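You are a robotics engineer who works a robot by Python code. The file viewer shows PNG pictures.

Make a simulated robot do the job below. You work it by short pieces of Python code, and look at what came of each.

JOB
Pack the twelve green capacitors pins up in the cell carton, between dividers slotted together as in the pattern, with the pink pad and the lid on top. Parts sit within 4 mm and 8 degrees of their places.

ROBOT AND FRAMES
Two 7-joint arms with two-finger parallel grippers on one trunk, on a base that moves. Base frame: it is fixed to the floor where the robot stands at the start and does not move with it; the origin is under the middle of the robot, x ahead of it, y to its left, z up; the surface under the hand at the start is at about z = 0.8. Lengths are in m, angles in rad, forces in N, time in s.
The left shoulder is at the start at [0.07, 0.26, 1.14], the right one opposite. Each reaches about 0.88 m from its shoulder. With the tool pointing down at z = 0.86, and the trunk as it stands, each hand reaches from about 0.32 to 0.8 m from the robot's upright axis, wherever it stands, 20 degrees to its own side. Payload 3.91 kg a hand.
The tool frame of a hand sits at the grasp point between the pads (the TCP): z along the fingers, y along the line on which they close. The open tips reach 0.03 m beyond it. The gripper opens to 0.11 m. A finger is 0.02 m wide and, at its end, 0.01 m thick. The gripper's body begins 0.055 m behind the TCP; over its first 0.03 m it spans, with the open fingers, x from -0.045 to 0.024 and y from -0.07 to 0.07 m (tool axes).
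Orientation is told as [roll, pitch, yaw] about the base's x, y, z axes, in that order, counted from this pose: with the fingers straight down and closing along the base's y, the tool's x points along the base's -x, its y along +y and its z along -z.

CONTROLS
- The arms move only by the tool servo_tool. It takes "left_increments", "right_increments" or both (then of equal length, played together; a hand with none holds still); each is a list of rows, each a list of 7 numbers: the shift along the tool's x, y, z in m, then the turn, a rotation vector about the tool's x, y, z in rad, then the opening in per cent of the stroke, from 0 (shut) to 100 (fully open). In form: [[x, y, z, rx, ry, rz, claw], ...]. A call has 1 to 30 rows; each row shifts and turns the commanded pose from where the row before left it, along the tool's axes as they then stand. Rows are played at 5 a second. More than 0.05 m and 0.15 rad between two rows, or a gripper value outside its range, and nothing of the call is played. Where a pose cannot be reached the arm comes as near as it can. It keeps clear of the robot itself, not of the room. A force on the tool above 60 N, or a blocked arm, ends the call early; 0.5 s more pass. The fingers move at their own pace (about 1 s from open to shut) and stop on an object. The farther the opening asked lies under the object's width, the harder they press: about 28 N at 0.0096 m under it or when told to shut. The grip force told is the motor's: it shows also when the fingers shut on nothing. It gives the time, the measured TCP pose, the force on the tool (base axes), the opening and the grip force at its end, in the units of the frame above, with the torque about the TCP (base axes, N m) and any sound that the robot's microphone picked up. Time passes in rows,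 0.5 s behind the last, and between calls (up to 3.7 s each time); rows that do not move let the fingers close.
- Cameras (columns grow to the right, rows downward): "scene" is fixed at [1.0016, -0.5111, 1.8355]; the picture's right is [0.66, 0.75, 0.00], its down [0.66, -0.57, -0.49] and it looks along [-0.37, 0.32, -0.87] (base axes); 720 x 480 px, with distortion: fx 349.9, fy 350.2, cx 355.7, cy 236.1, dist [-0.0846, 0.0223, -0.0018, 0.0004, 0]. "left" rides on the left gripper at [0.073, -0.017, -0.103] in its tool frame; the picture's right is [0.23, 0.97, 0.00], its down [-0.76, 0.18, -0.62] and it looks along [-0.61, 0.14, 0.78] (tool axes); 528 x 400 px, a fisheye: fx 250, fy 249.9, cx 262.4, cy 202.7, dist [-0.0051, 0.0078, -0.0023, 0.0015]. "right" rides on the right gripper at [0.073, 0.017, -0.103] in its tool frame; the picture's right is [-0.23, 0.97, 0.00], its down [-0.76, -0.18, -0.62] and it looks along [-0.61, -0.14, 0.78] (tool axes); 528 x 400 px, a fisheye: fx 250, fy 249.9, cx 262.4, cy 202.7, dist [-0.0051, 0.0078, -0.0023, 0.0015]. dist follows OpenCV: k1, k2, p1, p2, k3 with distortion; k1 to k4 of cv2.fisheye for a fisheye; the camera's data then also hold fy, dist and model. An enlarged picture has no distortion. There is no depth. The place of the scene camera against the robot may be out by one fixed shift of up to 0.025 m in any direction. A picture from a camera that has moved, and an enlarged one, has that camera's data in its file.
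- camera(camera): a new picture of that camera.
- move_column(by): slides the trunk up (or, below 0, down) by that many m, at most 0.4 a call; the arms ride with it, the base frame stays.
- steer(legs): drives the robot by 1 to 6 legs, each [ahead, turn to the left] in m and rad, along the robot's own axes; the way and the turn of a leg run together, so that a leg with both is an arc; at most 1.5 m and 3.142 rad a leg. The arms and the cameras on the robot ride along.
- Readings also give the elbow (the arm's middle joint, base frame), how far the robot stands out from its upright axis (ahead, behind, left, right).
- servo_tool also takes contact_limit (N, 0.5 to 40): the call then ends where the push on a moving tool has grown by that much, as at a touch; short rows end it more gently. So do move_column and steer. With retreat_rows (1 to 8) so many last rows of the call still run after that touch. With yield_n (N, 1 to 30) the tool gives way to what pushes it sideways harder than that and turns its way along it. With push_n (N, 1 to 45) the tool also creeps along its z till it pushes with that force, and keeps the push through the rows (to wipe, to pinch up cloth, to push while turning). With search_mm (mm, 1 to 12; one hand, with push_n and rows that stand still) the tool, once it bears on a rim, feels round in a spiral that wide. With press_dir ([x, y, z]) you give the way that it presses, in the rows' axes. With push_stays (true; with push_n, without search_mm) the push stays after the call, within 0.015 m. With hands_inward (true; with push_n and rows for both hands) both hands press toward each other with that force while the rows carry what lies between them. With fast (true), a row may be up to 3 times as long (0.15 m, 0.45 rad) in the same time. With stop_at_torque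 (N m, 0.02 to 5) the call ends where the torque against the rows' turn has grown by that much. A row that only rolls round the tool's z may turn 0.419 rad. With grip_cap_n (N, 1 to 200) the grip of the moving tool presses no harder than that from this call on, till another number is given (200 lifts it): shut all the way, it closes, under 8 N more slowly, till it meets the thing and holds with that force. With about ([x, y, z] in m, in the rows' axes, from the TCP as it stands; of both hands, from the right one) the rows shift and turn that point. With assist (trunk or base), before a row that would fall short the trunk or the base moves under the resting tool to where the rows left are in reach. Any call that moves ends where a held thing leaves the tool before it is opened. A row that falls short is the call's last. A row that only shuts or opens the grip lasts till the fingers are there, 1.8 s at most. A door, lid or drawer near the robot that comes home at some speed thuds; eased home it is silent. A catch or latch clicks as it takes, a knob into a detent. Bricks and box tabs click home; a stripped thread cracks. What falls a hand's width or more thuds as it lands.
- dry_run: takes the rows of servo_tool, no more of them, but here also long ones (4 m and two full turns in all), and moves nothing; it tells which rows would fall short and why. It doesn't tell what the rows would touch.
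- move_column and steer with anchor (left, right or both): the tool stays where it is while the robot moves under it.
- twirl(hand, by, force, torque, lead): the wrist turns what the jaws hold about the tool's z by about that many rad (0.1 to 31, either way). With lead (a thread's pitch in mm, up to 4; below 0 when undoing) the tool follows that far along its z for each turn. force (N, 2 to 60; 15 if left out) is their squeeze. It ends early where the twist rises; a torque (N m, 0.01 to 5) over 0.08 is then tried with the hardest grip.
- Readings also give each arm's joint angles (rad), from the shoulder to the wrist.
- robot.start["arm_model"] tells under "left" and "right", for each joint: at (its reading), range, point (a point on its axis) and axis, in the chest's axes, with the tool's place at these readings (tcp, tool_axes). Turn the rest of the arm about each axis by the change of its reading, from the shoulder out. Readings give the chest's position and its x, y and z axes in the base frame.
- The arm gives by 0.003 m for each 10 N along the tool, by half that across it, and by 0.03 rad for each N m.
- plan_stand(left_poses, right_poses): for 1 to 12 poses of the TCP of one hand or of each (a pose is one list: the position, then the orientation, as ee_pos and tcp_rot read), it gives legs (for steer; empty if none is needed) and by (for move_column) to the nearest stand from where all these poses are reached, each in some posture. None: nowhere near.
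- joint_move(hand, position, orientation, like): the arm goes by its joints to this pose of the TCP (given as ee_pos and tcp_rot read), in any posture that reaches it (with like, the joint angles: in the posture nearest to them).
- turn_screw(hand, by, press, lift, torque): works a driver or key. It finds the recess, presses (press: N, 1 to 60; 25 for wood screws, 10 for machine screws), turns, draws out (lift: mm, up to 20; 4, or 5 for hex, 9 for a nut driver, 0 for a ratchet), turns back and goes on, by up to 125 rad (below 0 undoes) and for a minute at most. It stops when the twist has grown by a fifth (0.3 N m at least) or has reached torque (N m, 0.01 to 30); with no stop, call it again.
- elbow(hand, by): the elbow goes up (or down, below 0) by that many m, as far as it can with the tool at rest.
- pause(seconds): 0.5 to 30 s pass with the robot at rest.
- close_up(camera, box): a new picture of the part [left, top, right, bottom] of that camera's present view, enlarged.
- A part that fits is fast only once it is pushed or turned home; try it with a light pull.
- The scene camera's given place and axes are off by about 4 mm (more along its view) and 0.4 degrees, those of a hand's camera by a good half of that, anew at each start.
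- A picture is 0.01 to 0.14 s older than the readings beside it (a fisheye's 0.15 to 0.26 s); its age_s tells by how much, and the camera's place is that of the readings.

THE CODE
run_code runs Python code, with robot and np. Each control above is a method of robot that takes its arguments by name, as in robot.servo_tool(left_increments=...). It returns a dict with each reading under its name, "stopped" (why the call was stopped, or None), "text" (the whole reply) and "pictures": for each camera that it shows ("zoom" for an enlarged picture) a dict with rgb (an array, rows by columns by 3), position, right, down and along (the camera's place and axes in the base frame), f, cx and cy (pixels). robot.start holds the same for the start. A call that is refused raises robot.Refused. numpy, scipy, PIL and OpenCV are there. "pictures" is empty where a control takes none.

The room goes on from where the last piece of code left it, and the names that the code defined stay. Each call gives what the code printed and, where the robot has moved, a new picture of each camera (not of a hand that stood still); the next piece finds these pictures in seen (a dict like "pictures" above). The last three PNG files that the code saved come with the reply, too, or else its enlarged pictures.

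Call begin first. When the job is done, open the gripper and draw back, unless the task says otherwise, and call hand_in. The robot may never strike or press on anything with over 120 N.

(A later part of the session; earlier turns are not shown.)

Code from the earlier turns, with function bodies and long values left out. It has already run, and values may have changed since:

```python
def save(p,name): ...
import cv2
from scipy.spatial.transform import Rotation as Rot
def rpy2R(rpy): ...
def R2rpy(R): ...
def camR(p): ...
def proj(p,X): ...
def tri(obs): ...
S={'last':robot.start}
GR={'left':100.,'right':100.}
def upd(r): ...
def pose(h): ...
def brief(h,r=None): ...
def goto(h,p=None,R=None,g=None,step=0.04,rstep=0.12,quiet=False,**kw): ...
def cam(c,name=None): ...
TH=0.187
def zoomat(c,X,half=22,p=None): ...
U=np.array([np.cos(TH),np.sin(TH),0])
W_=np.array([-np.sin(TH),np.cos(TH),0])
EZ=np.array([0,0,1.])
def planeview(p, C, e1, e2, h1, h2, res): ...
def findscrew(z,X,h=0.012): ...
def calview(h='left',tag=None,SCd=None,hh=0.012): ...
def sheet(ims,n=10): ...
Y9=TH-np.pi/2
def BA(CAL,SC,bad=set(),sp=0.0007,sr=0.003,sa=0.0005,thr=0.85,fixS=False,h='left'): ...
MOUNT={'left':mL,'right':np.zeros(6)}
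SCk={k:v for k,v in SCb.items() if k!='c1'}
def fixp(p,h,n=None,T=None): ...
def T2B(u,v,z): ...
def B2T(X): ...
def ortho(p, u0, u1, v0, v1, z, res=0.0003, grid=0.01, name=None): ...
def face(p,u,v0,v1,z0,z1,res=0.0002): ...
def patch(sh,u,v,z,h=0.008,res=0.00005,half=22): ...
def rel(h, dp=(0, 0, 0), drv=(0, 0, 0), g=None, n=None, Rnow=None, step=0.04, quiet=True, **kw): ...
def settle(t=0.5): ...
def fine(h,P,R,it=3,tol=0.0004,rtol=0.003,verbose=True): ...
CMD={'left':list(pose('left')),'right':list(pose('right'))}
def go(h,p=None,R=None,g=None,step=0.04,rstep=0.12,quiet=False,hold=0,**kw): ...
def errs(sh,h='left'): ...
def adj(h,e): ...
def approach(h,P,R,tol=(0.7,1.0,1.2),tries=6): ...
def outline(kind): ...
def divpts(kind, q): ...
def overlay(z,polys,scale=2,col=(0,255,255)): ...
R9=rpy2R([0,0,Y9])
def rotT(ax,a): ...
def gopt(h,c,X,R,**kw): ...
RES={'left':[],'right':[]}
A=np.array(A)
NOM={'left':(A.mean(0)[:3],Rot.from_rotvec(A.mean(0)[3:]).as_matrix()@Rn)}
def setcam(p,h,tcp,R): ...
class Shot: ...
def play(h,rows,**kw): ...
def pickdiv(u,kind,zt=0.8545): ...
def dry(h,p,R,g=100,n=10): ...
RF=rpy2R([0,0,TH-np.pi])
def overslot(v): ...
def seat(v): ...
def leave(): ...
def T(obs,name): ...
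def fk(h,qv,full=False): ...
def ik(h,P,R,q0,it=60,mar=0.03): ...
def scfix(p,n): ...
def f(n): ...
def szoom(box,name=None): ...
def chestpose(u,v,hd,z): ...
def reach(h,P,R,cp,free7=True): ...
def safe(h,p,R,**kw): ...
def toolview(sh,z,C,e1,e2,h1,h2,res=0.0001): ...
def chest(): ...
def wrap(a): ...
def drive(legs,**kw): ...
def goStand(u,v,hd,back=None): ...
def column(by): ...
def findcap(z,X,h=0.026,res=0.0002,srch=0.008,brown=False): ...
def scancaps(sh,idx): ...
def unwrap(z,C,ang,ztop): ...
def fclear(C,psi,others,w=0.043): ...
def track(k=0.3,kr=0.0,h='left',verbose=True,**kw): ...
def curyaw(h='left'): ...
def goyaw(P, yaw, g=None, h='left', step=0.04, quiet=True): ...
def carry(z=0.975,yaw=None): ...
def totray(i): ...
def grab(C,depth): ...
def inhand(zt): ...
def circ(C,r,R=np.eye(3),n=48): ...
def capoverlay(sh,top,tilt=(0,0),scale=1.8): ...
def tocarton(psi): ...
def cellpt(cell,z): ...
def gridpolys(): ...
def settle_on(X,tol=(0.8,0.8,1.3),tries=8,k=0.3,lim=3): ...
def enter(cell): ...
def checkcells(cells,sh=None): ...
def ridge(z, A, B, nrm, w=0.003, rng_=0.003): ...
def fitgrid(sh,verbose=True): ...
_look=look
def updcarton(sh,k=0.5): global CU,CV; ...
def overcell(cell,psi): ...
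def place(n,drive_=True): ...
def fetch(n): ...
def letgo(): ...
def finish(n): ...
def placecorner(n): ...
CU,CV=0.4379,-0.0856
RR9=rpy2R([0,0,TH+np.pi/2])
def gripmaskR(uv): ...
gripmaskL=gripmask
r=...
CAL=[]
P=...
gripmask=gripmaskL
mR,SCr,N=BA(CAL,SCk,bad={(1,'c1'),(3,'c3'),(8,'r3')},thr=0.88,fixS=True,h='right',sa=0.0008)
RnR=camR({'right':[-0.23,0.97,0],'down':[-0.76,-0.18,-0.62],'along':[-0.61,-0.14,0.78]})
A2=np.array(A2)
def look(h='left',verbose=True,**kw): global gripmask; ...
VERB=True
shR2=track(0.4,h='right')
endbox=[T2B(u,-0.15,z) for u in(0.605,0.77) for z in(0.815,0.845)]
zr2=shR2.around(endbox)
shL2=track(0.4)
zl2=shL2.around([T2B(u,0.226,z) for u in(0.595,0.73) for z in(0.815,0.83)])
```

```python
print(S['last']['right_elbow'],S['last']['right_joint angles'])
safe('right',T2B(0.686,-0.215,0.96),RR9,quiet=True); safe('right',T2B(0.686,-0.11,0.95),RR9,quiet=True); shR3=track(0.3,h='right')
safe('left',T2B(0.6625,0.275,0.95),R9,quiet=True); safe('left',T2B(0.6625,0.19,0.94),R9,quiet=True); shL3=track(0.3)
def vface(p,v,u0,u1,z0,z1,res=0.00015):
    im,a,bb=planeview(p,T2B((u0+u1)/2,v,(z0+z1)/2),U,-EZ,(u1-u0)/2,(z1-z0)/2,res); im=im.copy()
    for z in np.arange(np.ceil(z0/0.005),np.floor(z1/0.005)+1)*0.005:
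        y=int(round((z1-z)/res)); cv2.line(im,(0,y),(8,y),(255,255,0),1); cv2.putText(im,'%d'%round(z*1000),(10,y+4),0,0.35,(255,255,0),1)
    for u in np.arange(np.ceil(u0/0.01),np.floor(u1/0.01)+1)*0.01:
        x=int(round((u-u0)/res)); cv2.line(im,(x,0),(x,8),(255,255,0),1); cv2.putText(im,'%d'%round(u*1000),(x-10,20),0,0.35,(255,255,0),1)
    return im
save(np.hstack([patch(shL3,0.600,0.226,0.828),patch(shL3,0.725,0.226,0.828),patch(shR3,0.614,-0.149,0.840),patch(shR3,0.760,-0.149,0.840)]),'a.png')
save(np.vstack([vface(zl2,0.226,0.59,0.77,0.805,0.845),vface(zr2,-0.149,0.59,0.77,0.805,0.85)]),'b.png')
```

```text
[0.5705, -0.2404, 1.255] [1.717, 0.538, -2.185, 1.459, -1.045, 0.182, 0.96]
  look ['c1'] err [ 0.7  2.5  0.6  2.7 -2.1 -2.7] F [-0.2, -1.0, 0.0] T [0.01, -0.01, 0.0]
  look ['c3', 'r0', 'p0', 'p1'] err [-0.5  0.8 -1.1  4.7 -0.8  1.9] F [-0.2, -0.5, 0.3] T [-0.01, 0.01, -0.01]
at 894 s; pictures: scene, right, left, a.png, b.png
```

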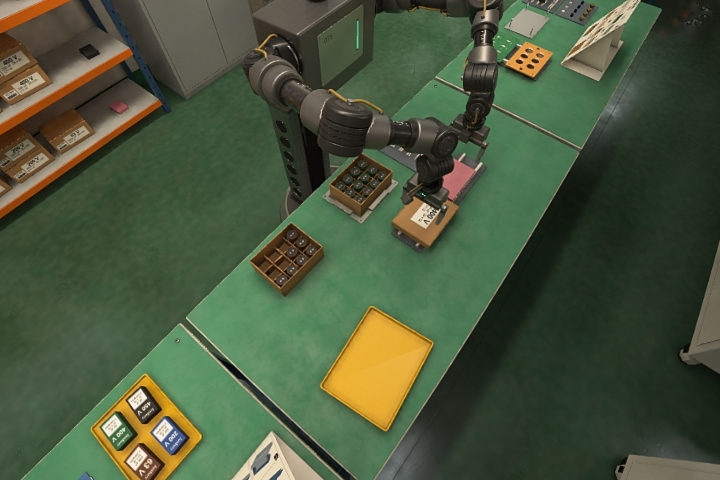

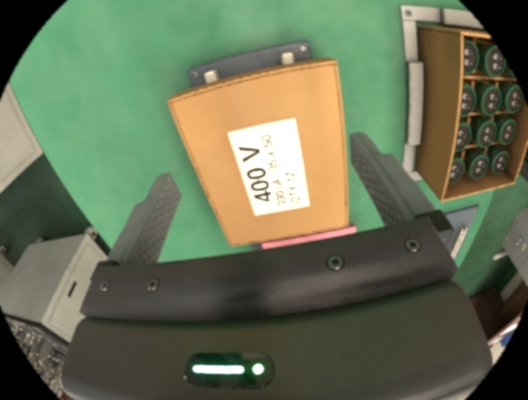

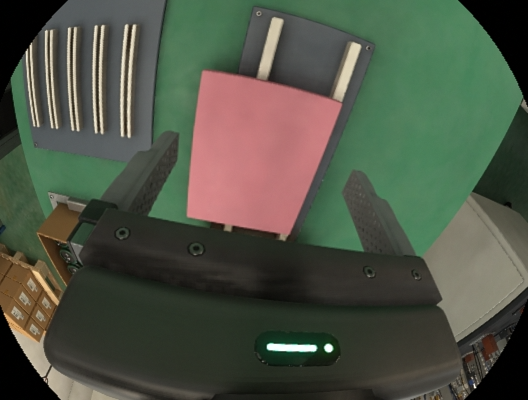

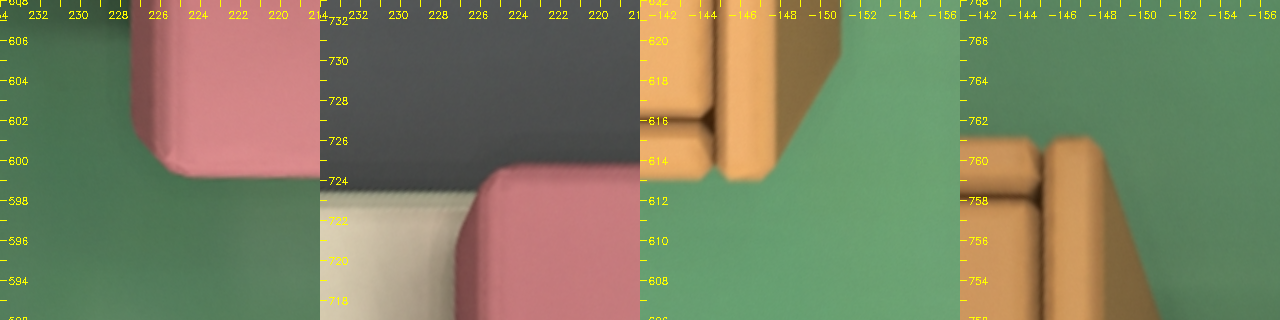

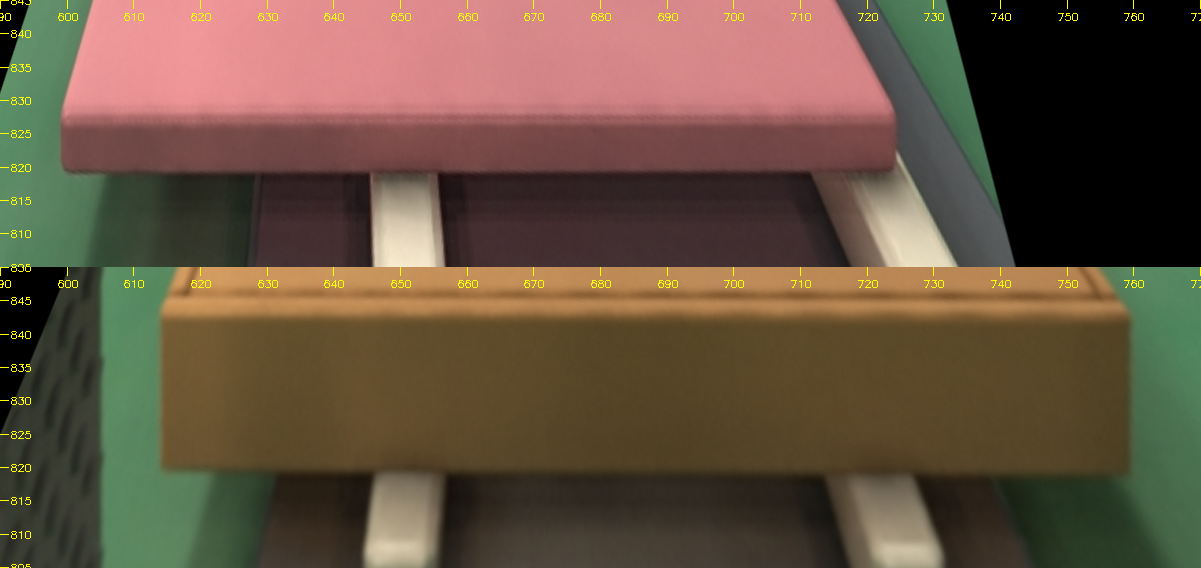

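```python
safe('right',T2B(0.62,-0.28,1.0),RR9,quiet=True)
goyaw(T2B(0.667,0.11,0.96),TH-np.pi,g=100)
Rp=rotT(U,0.16)@RF; ct=np.array([0,0.055,0.032])
safe('left',T2B(0.667,0.0553,0.87)-Rp@ct,Rp,quiet=True); sh=track(0.5,0.3)
gopt('left',ct,T2B(0.667,0.0553,0.848),Rp,step=0.01,quiet=True); sh=track(0.5); print(B2T(sh.tcp+sh.R@ct))
zz=sh.around([T2B(u,v,0.83) for u in(0.62,0.76) for v in(0.02,0.08)])
pads=[[T2B(u,v,0.8275) for u,v in[(0.5992,0.0585),(0.7247,0.0585),(0.7247,0.226),(0.5992,0.226)]],[T2B(u,v,0.8415) for u,v in[(0.6135,0.0385),(0.7605,0.0385),(0.7605,-0.148),(0.6135,-0.148)]]]
fing=[sh.tcp+sh.R@np.array([x,y,0.032]) for x,y in[(-0.01,0.055),(0.01,0.055),(0.01,0.065),(-0.01,0.065)]]
save(overlay(zz,pads+[fing],scale=1.5),'a.png')
```

```text
look ['p0', 'p1'] err [ 0.4 -2.3 -1.8 -1.2  0.3 -3. ] F [0.4, -0.4, 0.4] T [0.0, 0.02, 0.02]
  look ['p0', 'p1'] err [-0.6 -0.7  0.6 -0.7 -0.  -1.7] F [0.7, 0.3, 1.2] T [0.0, 0.01, -0.01]
[0.6664 0.0546 0.8486]
at 901 s; pictures: scene, right, left, a.png
```

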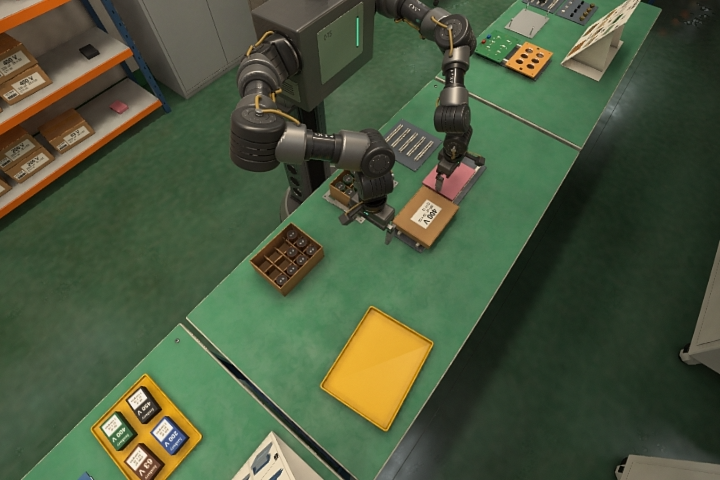

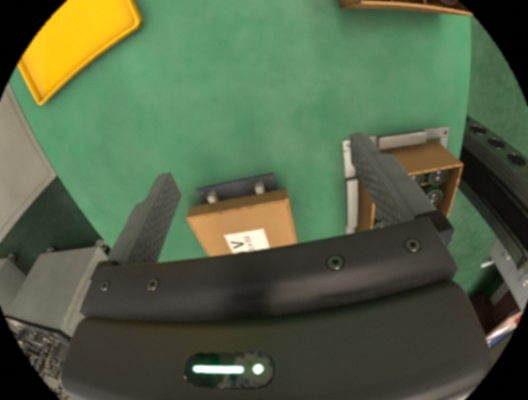

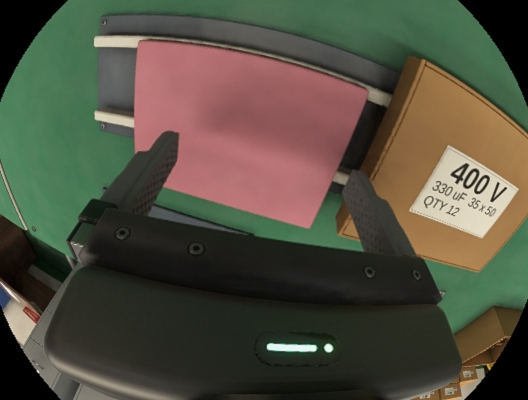

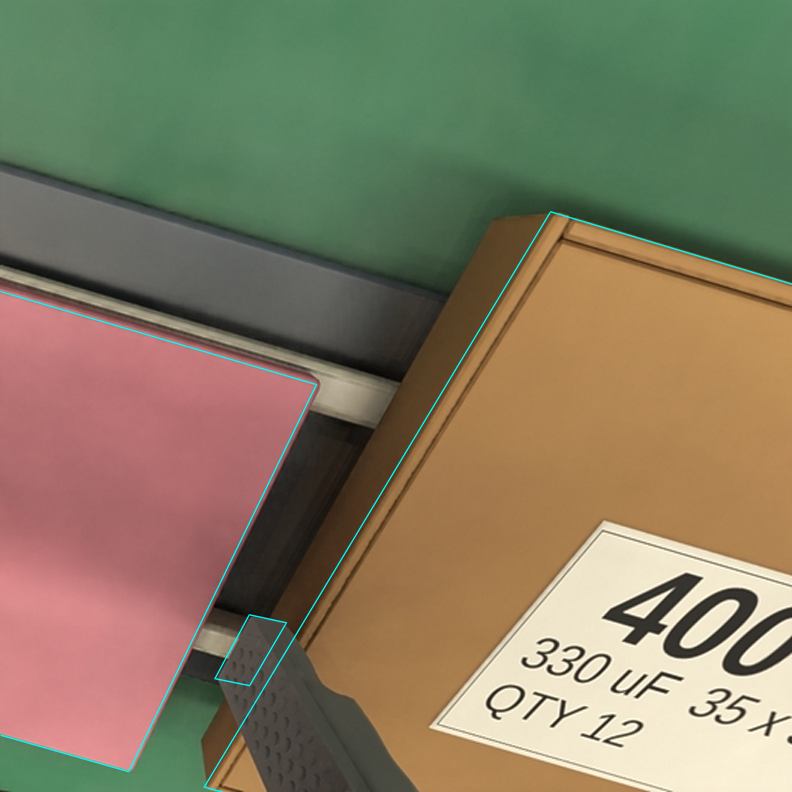

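```python
gopt('left',ct,T2B(0.6675,0.0553,0.8215),Rp,step=0.005,contact_limit=2.5); assert not S['last']['stopped']
sh=look(); print(B2T(sh.tcp+sh.R@ct))
gopt('left',ct,T2B(0.6675,0.0825,0.8215),Rp,step=0.004,contact_limit=4)
gopt('left',ct,T2B(0.6675,0.077,0.823),Rp,step=0.004,quiet=True)
gopt('left',ct,T2B(0.6675,0.075,0.87),Rp,step=0.015,quiet=True)
safe('left',T2B(0.64,0.165,0.97),RF,quiet=True); sh=track()
save(np.hstack([patch(sh,u,v,0.8275) for u,v in[(0.600,0.250),(0.725,0.250),(0.600,0.0825),(0.725,0.0825)]]),'a.png')
```

```text
left t 903.3 pos [0.6373 0.2277 0.8629] rot [-0.16  -0.001 -2.957] F [-0.7, 0.0, -0.8] T [-0.02, 0.02, 0.04] w 0.1101 gf 0.1 stopped: None
  look ['p0', 'p1'] err [ 0.2  0.   0.5 -0.3  0.4 -1.7] F [-0.8, -0.7, 0.3] T [0.02, 0.02, 0.01]
[0.6676 0.0553 0.822 ]
left t 905.6 pos [0.6323 0.2538 0.8614] rot [-0.16   0.001 -2.957] F [0.4, 0.9, 0.2] T [0.0, -0.04, 0.01] w 0.1101 gf 0.0 stopped: None
  look ['c2', 'r3', 'c1', 'p0'] err [-1.5  2.2  1.   6.3 -0.2 -3.3] F [-0.1, -0.7, 0.4] T [-0.02, 0.02, 0.02]
at 910 s; pictures: scene, left, a.png
```

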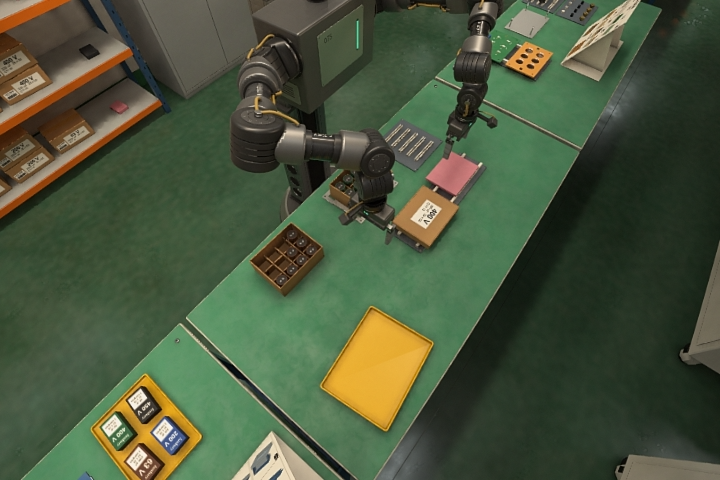

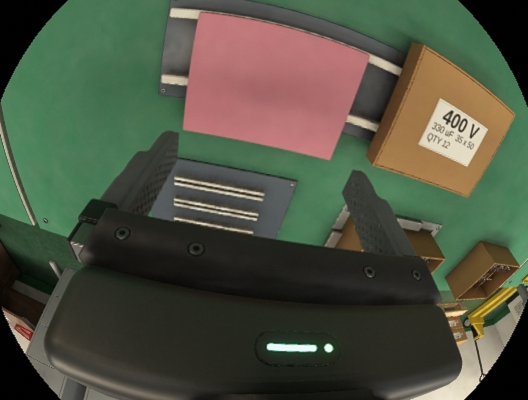

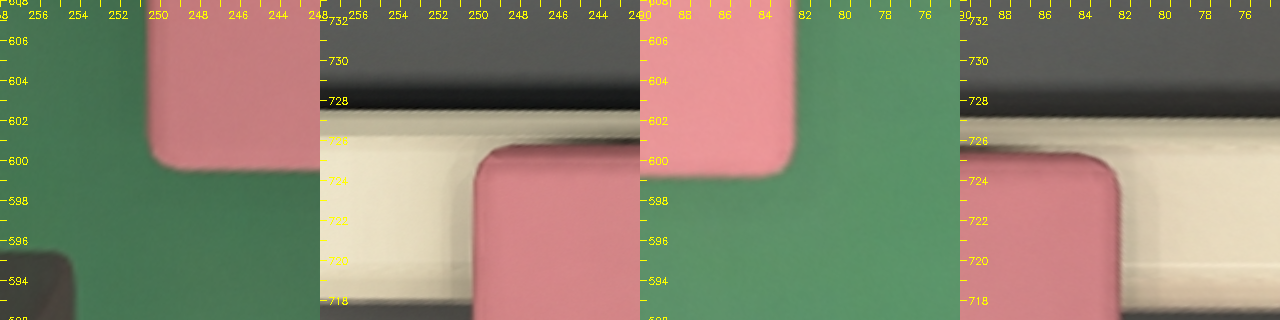

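```python
PADC=np.array([0.6624,0.1664])
goyaw(T2B(PADC[0],PADC[1]+0.12,0.96),Y9,g=69)
safe('right',T2B(0.62,-0.05,0.98),RR9,g=69,quiet=True)
safe('right',T2B(PADC[0],PADC[1]-0.098,0.93),RR9,quiet=True); track(0.5,0.3,h='right')
safe('left',T2B(PADC[0],PADC[1]+0.098,0.93),R9,quiet=True); track(0.5,0.3)
for h,sg,R in(('right',-1,RR9),('left',1,R9)):
    safe(h,T2B(PADC[0],PADC[1]+sg*0.098,0.885),R,step=0.015,quiet=True); track(0.4,h=h)
    go(h,T2B(PADC[0],PADC[1]+sg*0.098,0.866),R,step=0.006,quiet=True,contact_limit=2.5); assert not S['last']['stopped']; track(0.4,h=h)
    for k in range(6):
        if k: go(h,T2B(PADC[0],PADC[1]+sg*0.098,0.854),R,quiet=True)
        go(h,T2B(PADC[0],PADC[1]+sg*0.098,0.8522),R,step=0.005,quiet=True,contact_limit=2.5); assert not S['last']['stopped']
        sh=look(h); e=RES[h][-1].copy()
        if abs(e[2])<0.8 and abs(e[0])<1: break
        e[3:]=0; adj(h,e*0.3)
    zz=sh.around([T2B(u,PADC[1]+sg*0.09,z) for u in(0.595,0.73) for z in(0.815,0.84)]); 
    save(zz,'a.png' if h=='right' else 'b.png')
print(S['last']['text'])
```

```text
look ['c2', 'c3', 'r3'] err [ 0.5 -2.   0.8  1.4  0.4 -2.3] F [-0.3, 0.3, 0.7] T [0.03, 0.01, -0.02]
  look ['r0', 'r1', 'r2', 'p0', 'p1'] err [ 0.  -1.3 -0.4  3.9  2.4 -2.6] F [0.4, 0.0, 0.3] T [0.02, 0.01, -0.03]
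  look ['c2', 'r3'] err [-1.4 -0.7  0.6  1.1 -1.  -2.5] F [0.3, 0.1, -1.2] T [-0.03, -0.01, 0.01]
  look ['c2', 'r3'] err [-1.  -1.2  0.2  0.8 -0.6 -1.4] F [0.1, 0.0, -0.5] T [-0.02, -0.03, -0.03]
  look ['c2', 'r3'] err [-0.7 -0.2  0.6  0.3 -0.9 -2.1] F [-0.1, 0.0, 0.4] T [-0.03, 0.0, 0.01]
  look ['r2', 'p0', 'p1'] err [ 0.7 -0.1  0.5  4.1  2.8 -2.9] F [0.1, 0.0, -0.5] T [-0.01, 0.0, 0.0]
  look ['r2', 'p0', 'p1'] err [-0.6 -0.   0.4  3.7  2.5 -2.6] F [-0.3, 0.7, 0.0] T [0.0, 0.0, 0.01]
  look ['r2', 'p0', 'p1'] err [-0.8  0.1 -0.4  4.8  3.1 -2.7] F [-0.4, 0.3, -0.6] T [0.01, -0.03, 0.02]
t: 929.8
left_ee_pos: [0.6017, 0.3831, 0.8516]
left_tcp_rot: [-0.002, 0.004, -1.386]
left_wrist_force: [-0.4, 0.3, -0.6]
left_mean force: [-0.04, -0.01, 0.31]
left_ft_torque: [0.01, -0.03, 0.02]
left_width: 0.0758
left_grasp_force: 0.0
left_joint angles: [1.574, 0.288, -2.025, 1.4, -1.127, 0.077, 1.098]
left_elbow: [0.4407, 0.5239, 1.2182]
right_ee_pos: [0.6384, 0.1893, 0.8535]
right_tcp_rot: [-0.001, -0.002, 1.757]
right_wrist_force: [-0.4, 0.7, 0.7]
right_mean force: [0.37, -0.3, 0.25]
right_ft_torque: [-0.03, -0.01, 0.01]
right_width: 0.0759
right_grasp_force: 0.2
right_joint angles: [1.588, -0.077, -2.107, 1.187, -1.07, 0.208, 1.344]
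right_elbow: [0.5643, -0.0133, 1.2202]
trunk travel left (down, up): [-0.74, 0.2]
robot x, y, heading: [0.0828, 0.0946, 0.211]
stands out: [0.627, 0.284, 0.422, 0.323]
chest position: [0.0811, 0.0943, 1.2302]
chest axes: [[0.9771, 0.2127, -0.0002], [-0.2127, 0.9771, -0.0001], [0.0002, 0.0001, 1.0]]
at 930 s; pictures: scene, right, left, a.png, b.png
```

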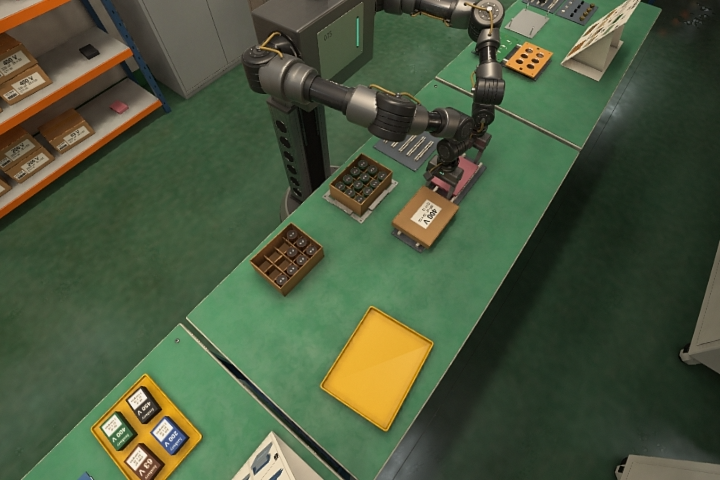

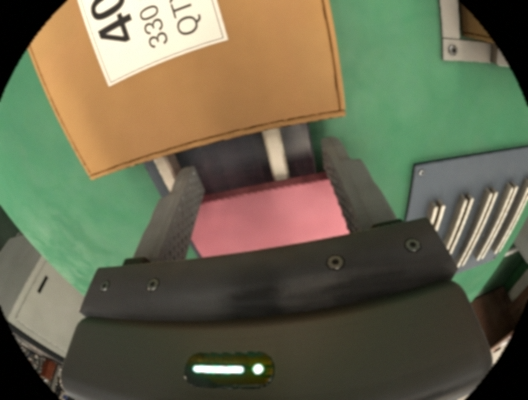

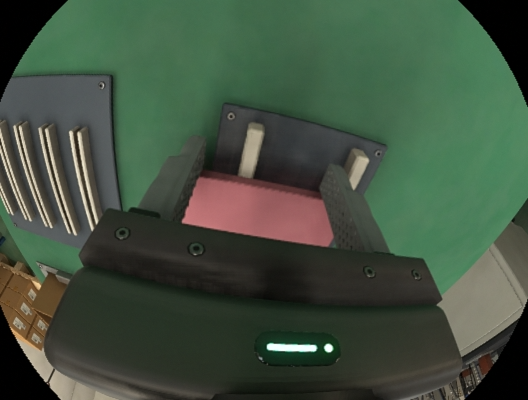

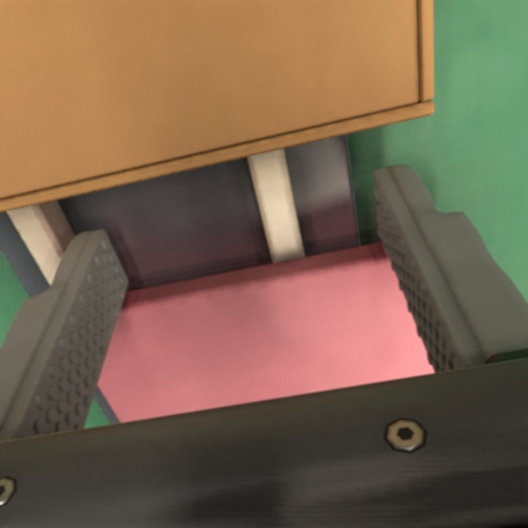

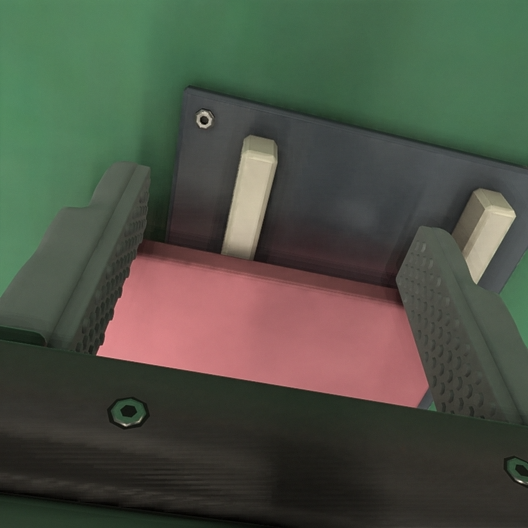

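```python
def state2():
    r=S['last']; L=B2T(np.array(r['left_ee_pos'])); R_=B2T(np.array(r['right_ee_pos']))
    print('L',L,'R',R_,'mid',(L+R_)/2,'gap',round(L[1]-R_[1],4),'FL',np.round(B2T(np.array(r.get('left_mean force',r['left_wrist_force']))),1),'FR',np.round(B2T(np.array(r.get('right_mean force',r['right_wrist_force']))),1),'rot',r['left_tcp_rot'],r['right_tcp_rot'],'stop',r['stopped'])
def rows2(dp,drv,n,hold):
    out={}
    for h in('left','right'):
        R=pose(h)[1]; rows=[]; dR=Rot.from_rotvec(np.array(drv,float)/max(n,1)).as_matrix()
        for i in range(n):
            rows.append([float(x) for x in np.r_[R.T@np.array(dp)/n,R.T@np.array(drv)/n]]+[GR[h]]); R=dR@R
        out[h+'_increments']=rows+[[0,0,0,0,0,0,GR[h]]]*hold
    return out
def squeeze(dp=(0,0,0),drv=(0,0,0),F=6,step=0.01,hold=2,pivot=None,n=None,show=False,**kw):
    if n is None: n=int(np.ceil(max(np.linalg.norm(dp)/step,np.linalg.norm(drv)/0.03)-1e-9))
    pL,pR=pose('left'),pose('right'); mid=(pL[0]+pR[0])/2-[0,0,0.028] if pivot is None else pivot
    r=upd(robot.servo_tool(**rows2(dp,drv,n,hold),hands_inward=True,push_n=F,about=[float(x) for x in pR[1].T@(mid-pR[0])],**kw))
    for h in CMD: CMD[h]=list(pose(h))
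    if show: print(r['text'])
    state2(); return r
state2(); r=squeeze(hold=10,show=True)
save(np.zeros((8,8,3),np.uint8),'a.png')
```

```text
L [0.6624 0.2646 0.8516] R [0.6625 0.0673 0.8535] mid [0.6624 0.1659 0.8526] gap 0.1972 FL [-0.  -0.   0.3] FR [ 0.3 -0.4  0.2] rot [-0.002, 0.004, -1.386] [-0.001, -0.002, 1.757] stop None
t: 931.9
left_ee_pos: [0.6022, 0.3786, 0.8515]
left_tcp_rot: [-0.001, 0.012, -1.387]
left_wrist_force: [-1.1, 6.0, 0.7]
left_mean force: [-0.79, 4.9, 0.67]
left_ft_torque: [0.17, 0.04, -0.05]
left_width: 0.076
left_grasp_force: 0.2
left_joint angles: [1.573, 0.272, -2.025, 1.389, -1.136, 0.077, 1.105]
left_elbow: [0.4414, 0.5123, 1.2165]
right_ee_pos: [0.6376, 0.1933, 0.8529]
right_tcp_rot: [-0.002, 0.007, 1.755]
right_wrist_force: [0.9, -5.8, 1.1]
right_mean force: [0.86, -4.56, 0.74]
right_ft_torque: [-0.18, -0.02, 0.05]
right_width: 0.076
right_grasp_force: 0.6
right_joint angles: [1.585, -0.093, -2.108, 1.169, -1.079, 0.211, 1.342]
right_elbow: [0.5593, -0.0075, 1.2218]
left joints allow a turn about the tool's z of: [4.363, -1.92]
right joints allow a turn about the tool's z of: [1.92, -4.538]
trunk travel left (down, up): [-0.74, 0.2]
robot x, y, heading: [0.0828, 0.0946, 0.211]
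stands out: [0.628, 0.284, 0.416, 0.323]
chest position: [0.0809, 0.0943, 1.2302]
chest axes: [[0.9771, 0.2127, -0.0001], [-0.2127, 0.9771, -0.0001], [0.0001, 0.0001, 1.0]]
L [0.6621 0.26   0.8515] R [0.6624 0.0714 0.8529] mid [0.6623 0.1657 0.8522] gap 0.1887 FL [0.1 5.  0.7] FR [-0.  -4.6  0.7] rot [-0.001, 0.012, -1.387] [-0.002, 0.007, 1.755] stop None
at 932 s; pictures: scene, right, left, a.png
```

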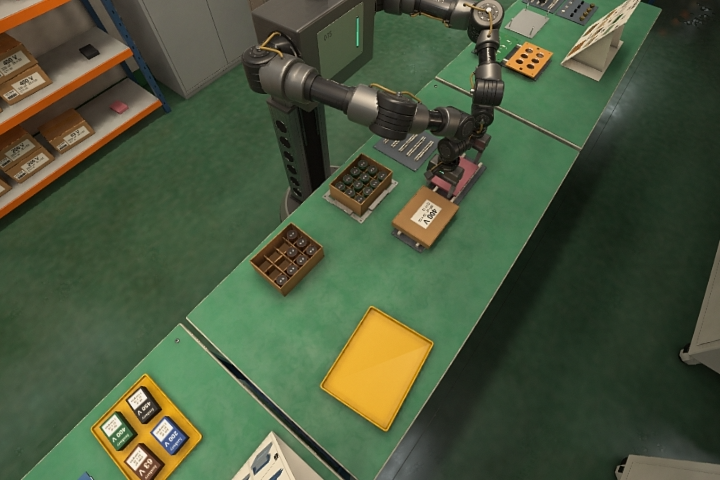

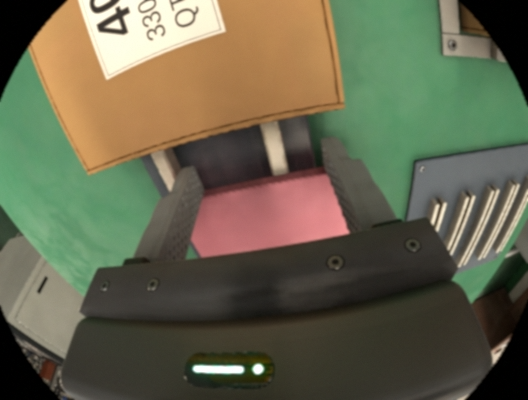

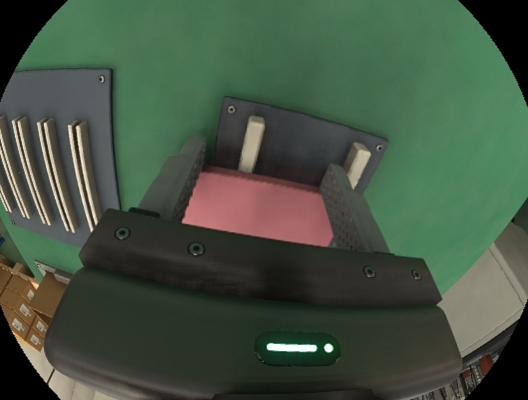

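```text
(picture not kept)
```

```python
squeeze(F=12,hold=6)
squeeze([0,0,0.01],F=12,step=0.002,hold=3)
settle(); state2()
shl=Shot('left',verbose=False); gripmask=gripmaskR; shr=Shot('right',verbose=False); gripmask=gripmaskL
save(np.hstack([shl.box([160,120,370,250])['rgb'],shr.box([160,120,370,250])['rgb']]),'a.png')
```

```text
L [0.6622 0.2601 0.8515] R [0.6635 0.0745 0.8527] mid [0.6629 0.1673 0.8521] gap 0.1856 FL [-0.2 10.6  1.3] FR [  0.1 -10.9   1.5] rot [-0.002, 0.017, -1.387] [-0.003, 0.015, 1.757] stop None
L [0.6633 0.2591 0.8616] R [0.6625 0.0715 0.8618] mid [0.6629 0.1653 0.8617] gap 0.1876 FL [ 0.9 11.7  0. ] FR [ -0.8 -11.7  -0.2] rot [0.0, 0.015, -1.383] [-0.004, 0.017, 1.757] stop None
L [0.6635 0.2592 0.8616] R [0.6625 0.0715 0.8618] mid [0.663  0.1653 0.8617] gap 0.1877 FL [ 0.7 11.7  0.1] FR [ -0.5 -11.6  -0. ] rot [0.0, 0.015, -1.383] [-0.004, 0.017, 1.757] stop None
at 936 s; pictures: scene, right, left, a.png
```

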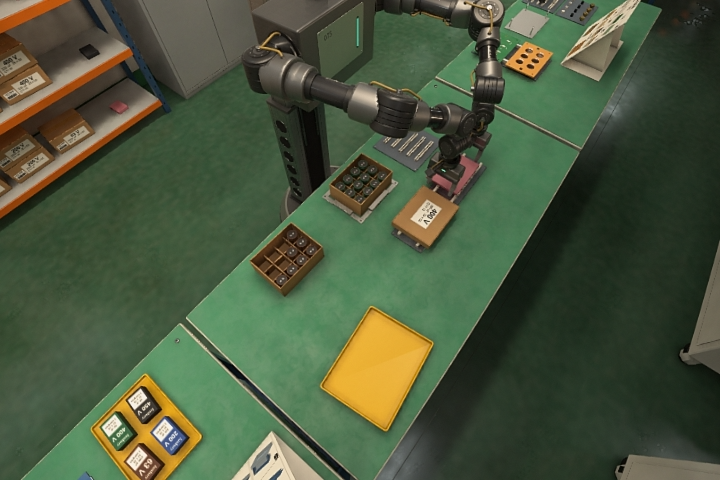

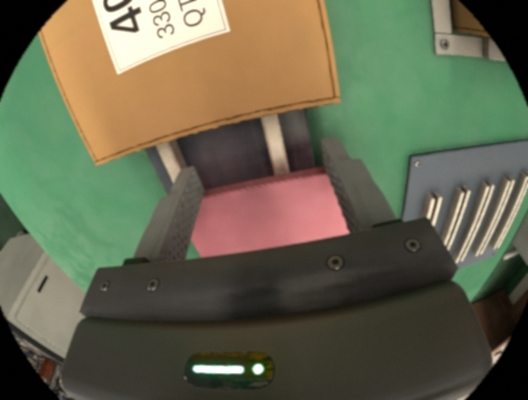

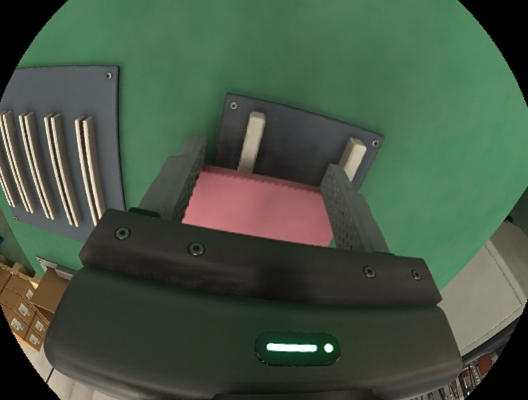

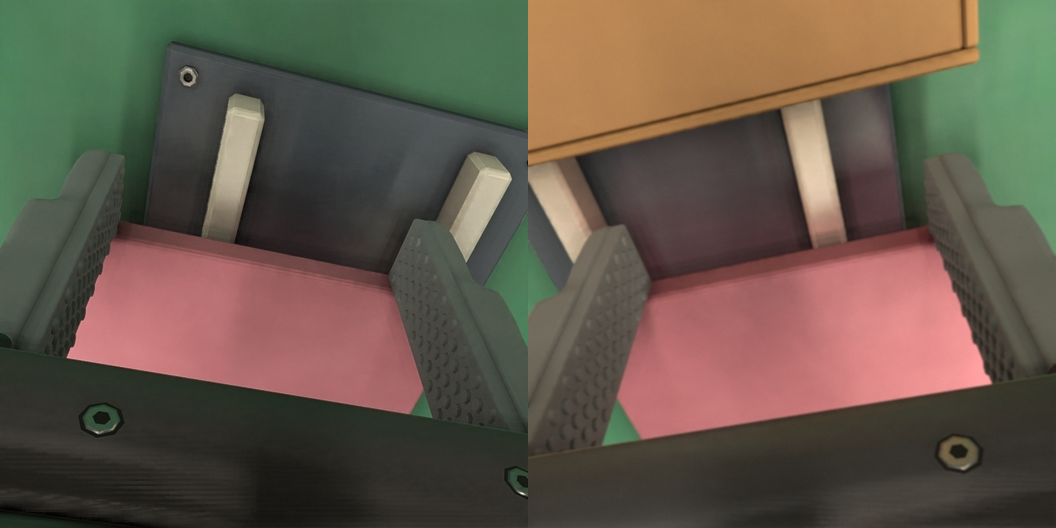

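```python
def dry2(dp):
    t=robot.dry_run(**rows2(dp,(0,0,0),8,0))['text']
    if 'every row' not in t: raise RuntimeError(t)
dry2([0,0,0.075]); squeeze([0,0,0.075],F=12,step=0.008)
dp=T2B(-0.065,-0.072,0); dry2(dp); squeeze(dp,F=12,step=0.008)
c0,h0=chest(); mid=(pose('left')[0]+pose('right')[0])/2; relm=mid-c0
tgt=B2T(T2B(CU,CV,0)-relm); print(tgt)
goStand(tgt[0],tgt[1],h0,back=True); state2()
shl=Shot('left',verbose=False); gripmask=gripmaskR; shr=Shot('right',verbose=False); gripmask=gripmaskL
save(np.hstack([shl.box([160,120,370,250])['rgb'],shr.box([160,120,370,250])['rgb']]),'a.png')
```

```text
L [0.6631 0.2595 0.9367] R [0.6633 0.0727 0.9364] mid [0.6632 0.1661 0.9365] gap 0.1869 FL [-0.  12.1  0.3] FR [ -0.  -11.8   0.3] rot [0.0, 0.015, -1.385] [-0.004, 0.015, 1.756] stop None
L [0.5964 0.189  0.9365] R [0.5982 0.0002 0.9344] mid [0.5973 0.0946 0.9355] gap 0.1888 FL [ 0.3 11.6  0.1] FR [ -0.4 -11.6   0.4] rot [-0.002, 0.017, -1.385] [-0.004, 0.013, 1.756] stop None
[-0.0621 -0.1024  0.2947]
drove [[0.0, 0.819], [-0.241, 0.0], [0.0, -0.819]] -> T [-0.0559 -0.1022  1.2294] hd-TH 0.049 read [-0.039, -0.1121, 0.232] stopped None
L [0.4388 0.018  0.9361] R [ 0.4448 -0.1673  0.9351] mid [ 0.4418 -0.0746  0.9356] gap 0.1853 FL [-0.1 11.7 -0. ] FR [ -0.3 -11.5  -0.1] rot [-0.001, 0.013, -1.36] [-0.002, 0.013, 1.779] stop None
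at 953 s; pictures: scene, right, left, a.png
```

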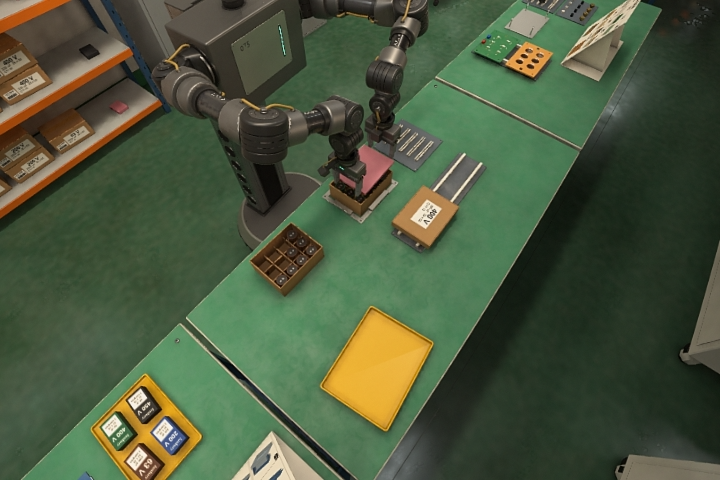

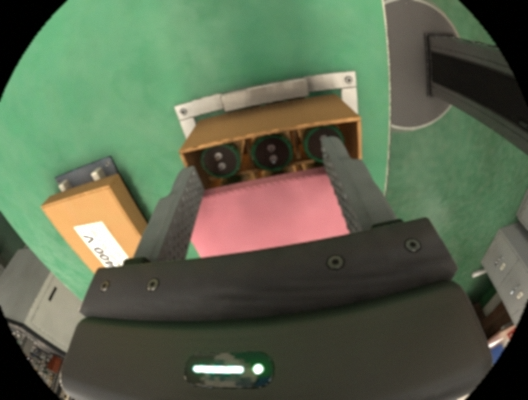

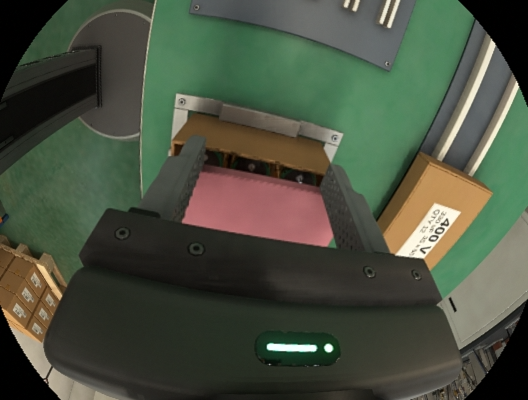

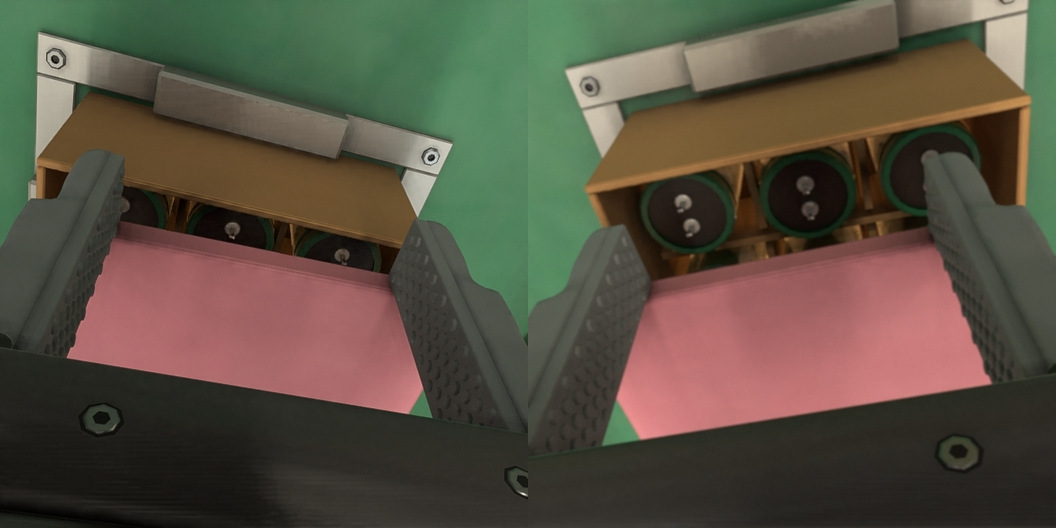

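```python
def shots2():
    global gripmask
    settle(); a_=Shot('left',verbose=False); gripmask=gripmaskR
    try: b_=Shot('right',verbose=False)
    finally: gripmask=gripmaskL
    return a_,b_
def loadpose(zt=0.032,offL=0,offR=0):
    a_,b_=shots2(); EL=a_.tcp+a_.R@np.array([-0.01,offL,zt]); ER=b_.tcp+b_.R@np.array([-0.01,offR,zt])
    d=B2T(EL-ER); yaw=np.arctan2(-d[0],d[1]); roll=np.arctan2(d[2],d[1]); C=(EL+ER)/2
    yh=(wrap(R2rpy(a_.R)[2]-Y9)+wrap(R2rpy(b_.R)[2]-TH-np.pi/2))/2
    pit=(np.arcsin(-(a_.R[:,1]*np.sign(a_.R[:,1]@U))[2])+np.arcsin(-(b_.R[:,1]*np.sign(b_.R[:,1]@U))[2]))/2
    print('load: off carton mm',np.round(B2T(C-T2B(CU,CV,0))[:2]*1000,1),'z',round(C[2],4),'len',round(d[1],4),'yaw',round(yaw,4),'hands yaw',round(yh,4),'roll',round(roll,4),'pitch',round(pit,4),'screws',len(a_.obs),len(b_.obs))
    return C,(yaw+yh)/2,roll,a_,b_
C,yw,rl,a_,b_=loadpose()
squeeze(T2B(CU,CV,0.89)-C,(0,0,-yw+0.003),F=12,step=0.005,pivot=C)
C,yw,rl,a_,b_=loadpose()
squeeze(T2B(CU,CV,0.876)-C,F=12,step=0.003,pivot=C)
C,yw,rl,a_,b_=loadpose()
zs_=szoom([320,145,405,225]); save(zs_,'b.png')
save(np.hstack([a_.box([160,120,370,250])['rgb'],b_.box([160,120,370,250])['rgb']]),'a.png')
```

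```text
load: off carton mm [ 4.7 11.9] z 0.9047 len 0.1677 yaw 0.0242 hands yaw 0.022 roll 0.0089 pitch -0.0008 screws 4 2
L [0.4383 0.0079 0.9246] R [ 0.4383 -0.1799  0.9212] mid [ 0.4383 -0.086   0.9229] gap 0.1879 FL [ 0.6 12.3 -0.2] FR [  0.  -11.4  -0.4] rot [-0.004, 0.016, -1.381] [-0.002, 0.015, 1.759] stop None
load: off carton mm [0.3 0.3] z 0.8902 len 0.1678 yaw 0.0027 hands yaw 0.0023 roll 0.0138 pitch 0.0001 screws 3 2
L [0.4374 0.0081 0.9106] R [ 0.4376 -0.1801  0.9059] mid [ 0.4375 -0.086   0.9083] gap 0.1882 FL [-0.8 12.   0.3] FR [  0.6 -12.    0.3] rot [-0.004, 0.016, -1.382] [-0.002, 0.017, 1.757] stop None
load: off carton mm [ 0.1 -0.1] z 0.876 len 0.1676 yaw 0.0025 hands yaw 0.0019 roll 0.0112 pitch 0.0009 screws 3 2
at 958 s; pictures: scene, right, left, b.png, a.png
```

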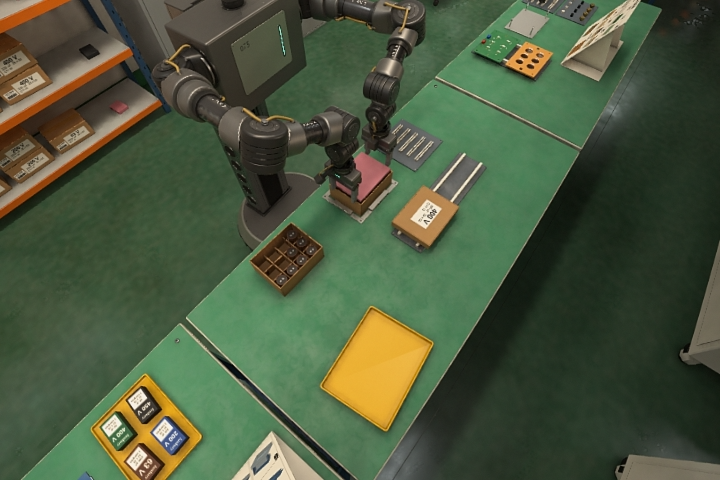

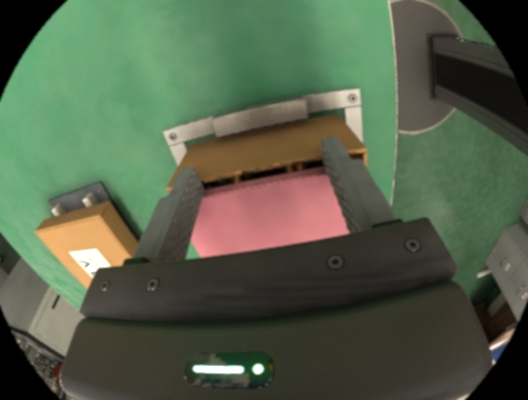

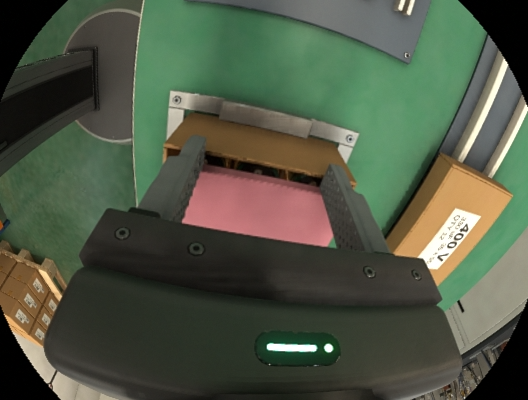

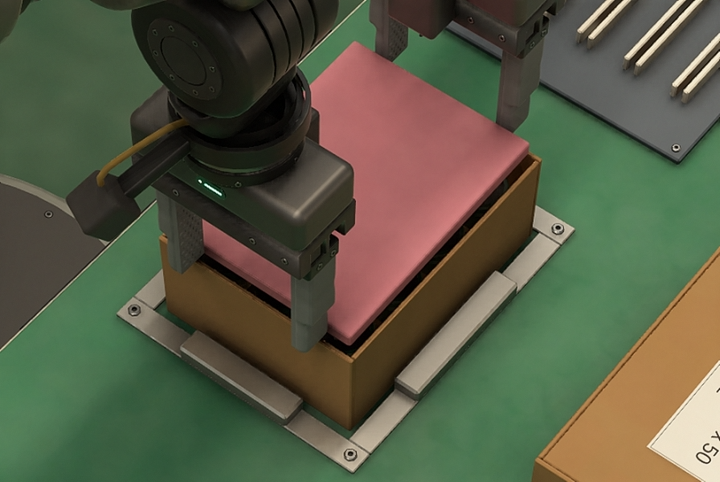

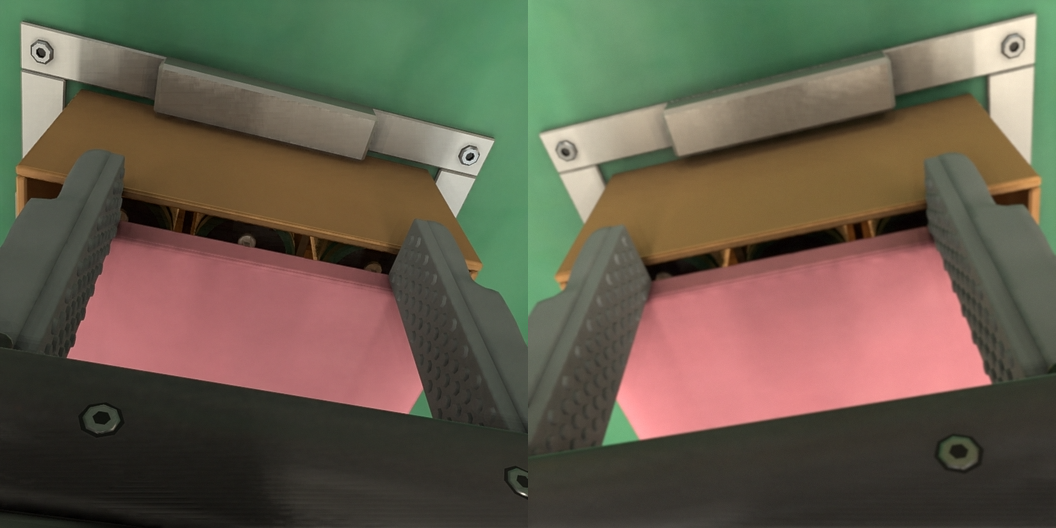

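```python
squeeze(T2B(CU,CV,0.8712)-C,-rl*U,F=9,step=0.002,pivot=C)
squeeze(F=4,hold=5)
C,yw,rl,a_,b_=loadpose()
off=B2T(C-T2B(CU,CV,0)); assert np.abs(off[:2]).max()<0.0013 and abs(yw)<0.012
def apart(d,n,up=0.0):
    rows={}
    for h,sg in(('left',1),('right',-1)):
        R=pose(h)[1]; dp=sg*d*W_+up*EZ
        rows[h+'_increments']=[[float(x) for x in R.T@dp/n]+[0,0,0,GR[h]]]*n
    r=upd(robot.servo_tool(**rows))
    for h in CMD: CMD[h]=list(pose(h))
    state2(); print([l for l in r['text'].split('\n') if 'sound' in l.lower() or 'thud' in l.lower()]); return r
apart(0.008,2,0.001)
apart(0.02,3,0.04)
a_,b_=shots2()
save(szoom([320,145,405,225]),'b.png')
save(np.hstack([a_.box([140,100,390,260])['rgb'],b_.box([140,100,390,260])['rgb']]),'a.png')
```

```text
L [0.4375 0.0079 0.904 ] R [ 0.4375 -0.18    0.9032] mid [ 0.4375 -0.086   0.9036] gap 0.1879 FL [-0.4  8.8 -0. ] FR [ 0.1 -9.2 -0.3] rot [-0.003, 0.009, -1.382] [-0.003, 0.022, 1.758] stop None
L [0.4372 0.0081 0.9041] R [ 0.4371 -0.1804  0.9034] mid [ 0.4372 -0.0862  0.9038] gap 0.1885 FL [-0.5  5.4  0. ] FR [ 0.1 -5.1 -0. ] rot [-0.002, -0.001, -1.384] [-0.001, 0.013, 1.757] stop None
load: off carton mm [-0.2 -0.2] z 0.872 len 0.168 yaw -0.0012 hands yaw -0.0005 roll 0.0005 pitch 0.0012 screws 3 2
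L [0.4377 0.0138 0.9043] R [ 0.4365 -0.1859  0.9038] mid [ 0.4371 -0.0861  0.9041] gap 0.1997 FL [-0.1 -0.4 -0.7] FR [-0.3 -0.6 -0.7] rot [-0.001, -0.006, -1.383] [0.005, 0.008, 1.761] stop None
[]
L [0.4368 0.0349 0.9446] R [ 0.4359 -0.2071  0.9444] mid [ 0.4363 -0.0861  0.9445] gap 0.242 FL [-0.3 -0.4 -0.7] FR [-0.7 -0.4  0.1] rot [0.001, -0.006, -1.383] [0.003, 0.006, 1.761] stop None
[]
at 963 s; pictures: scene, right, left, b.png, a.png
```

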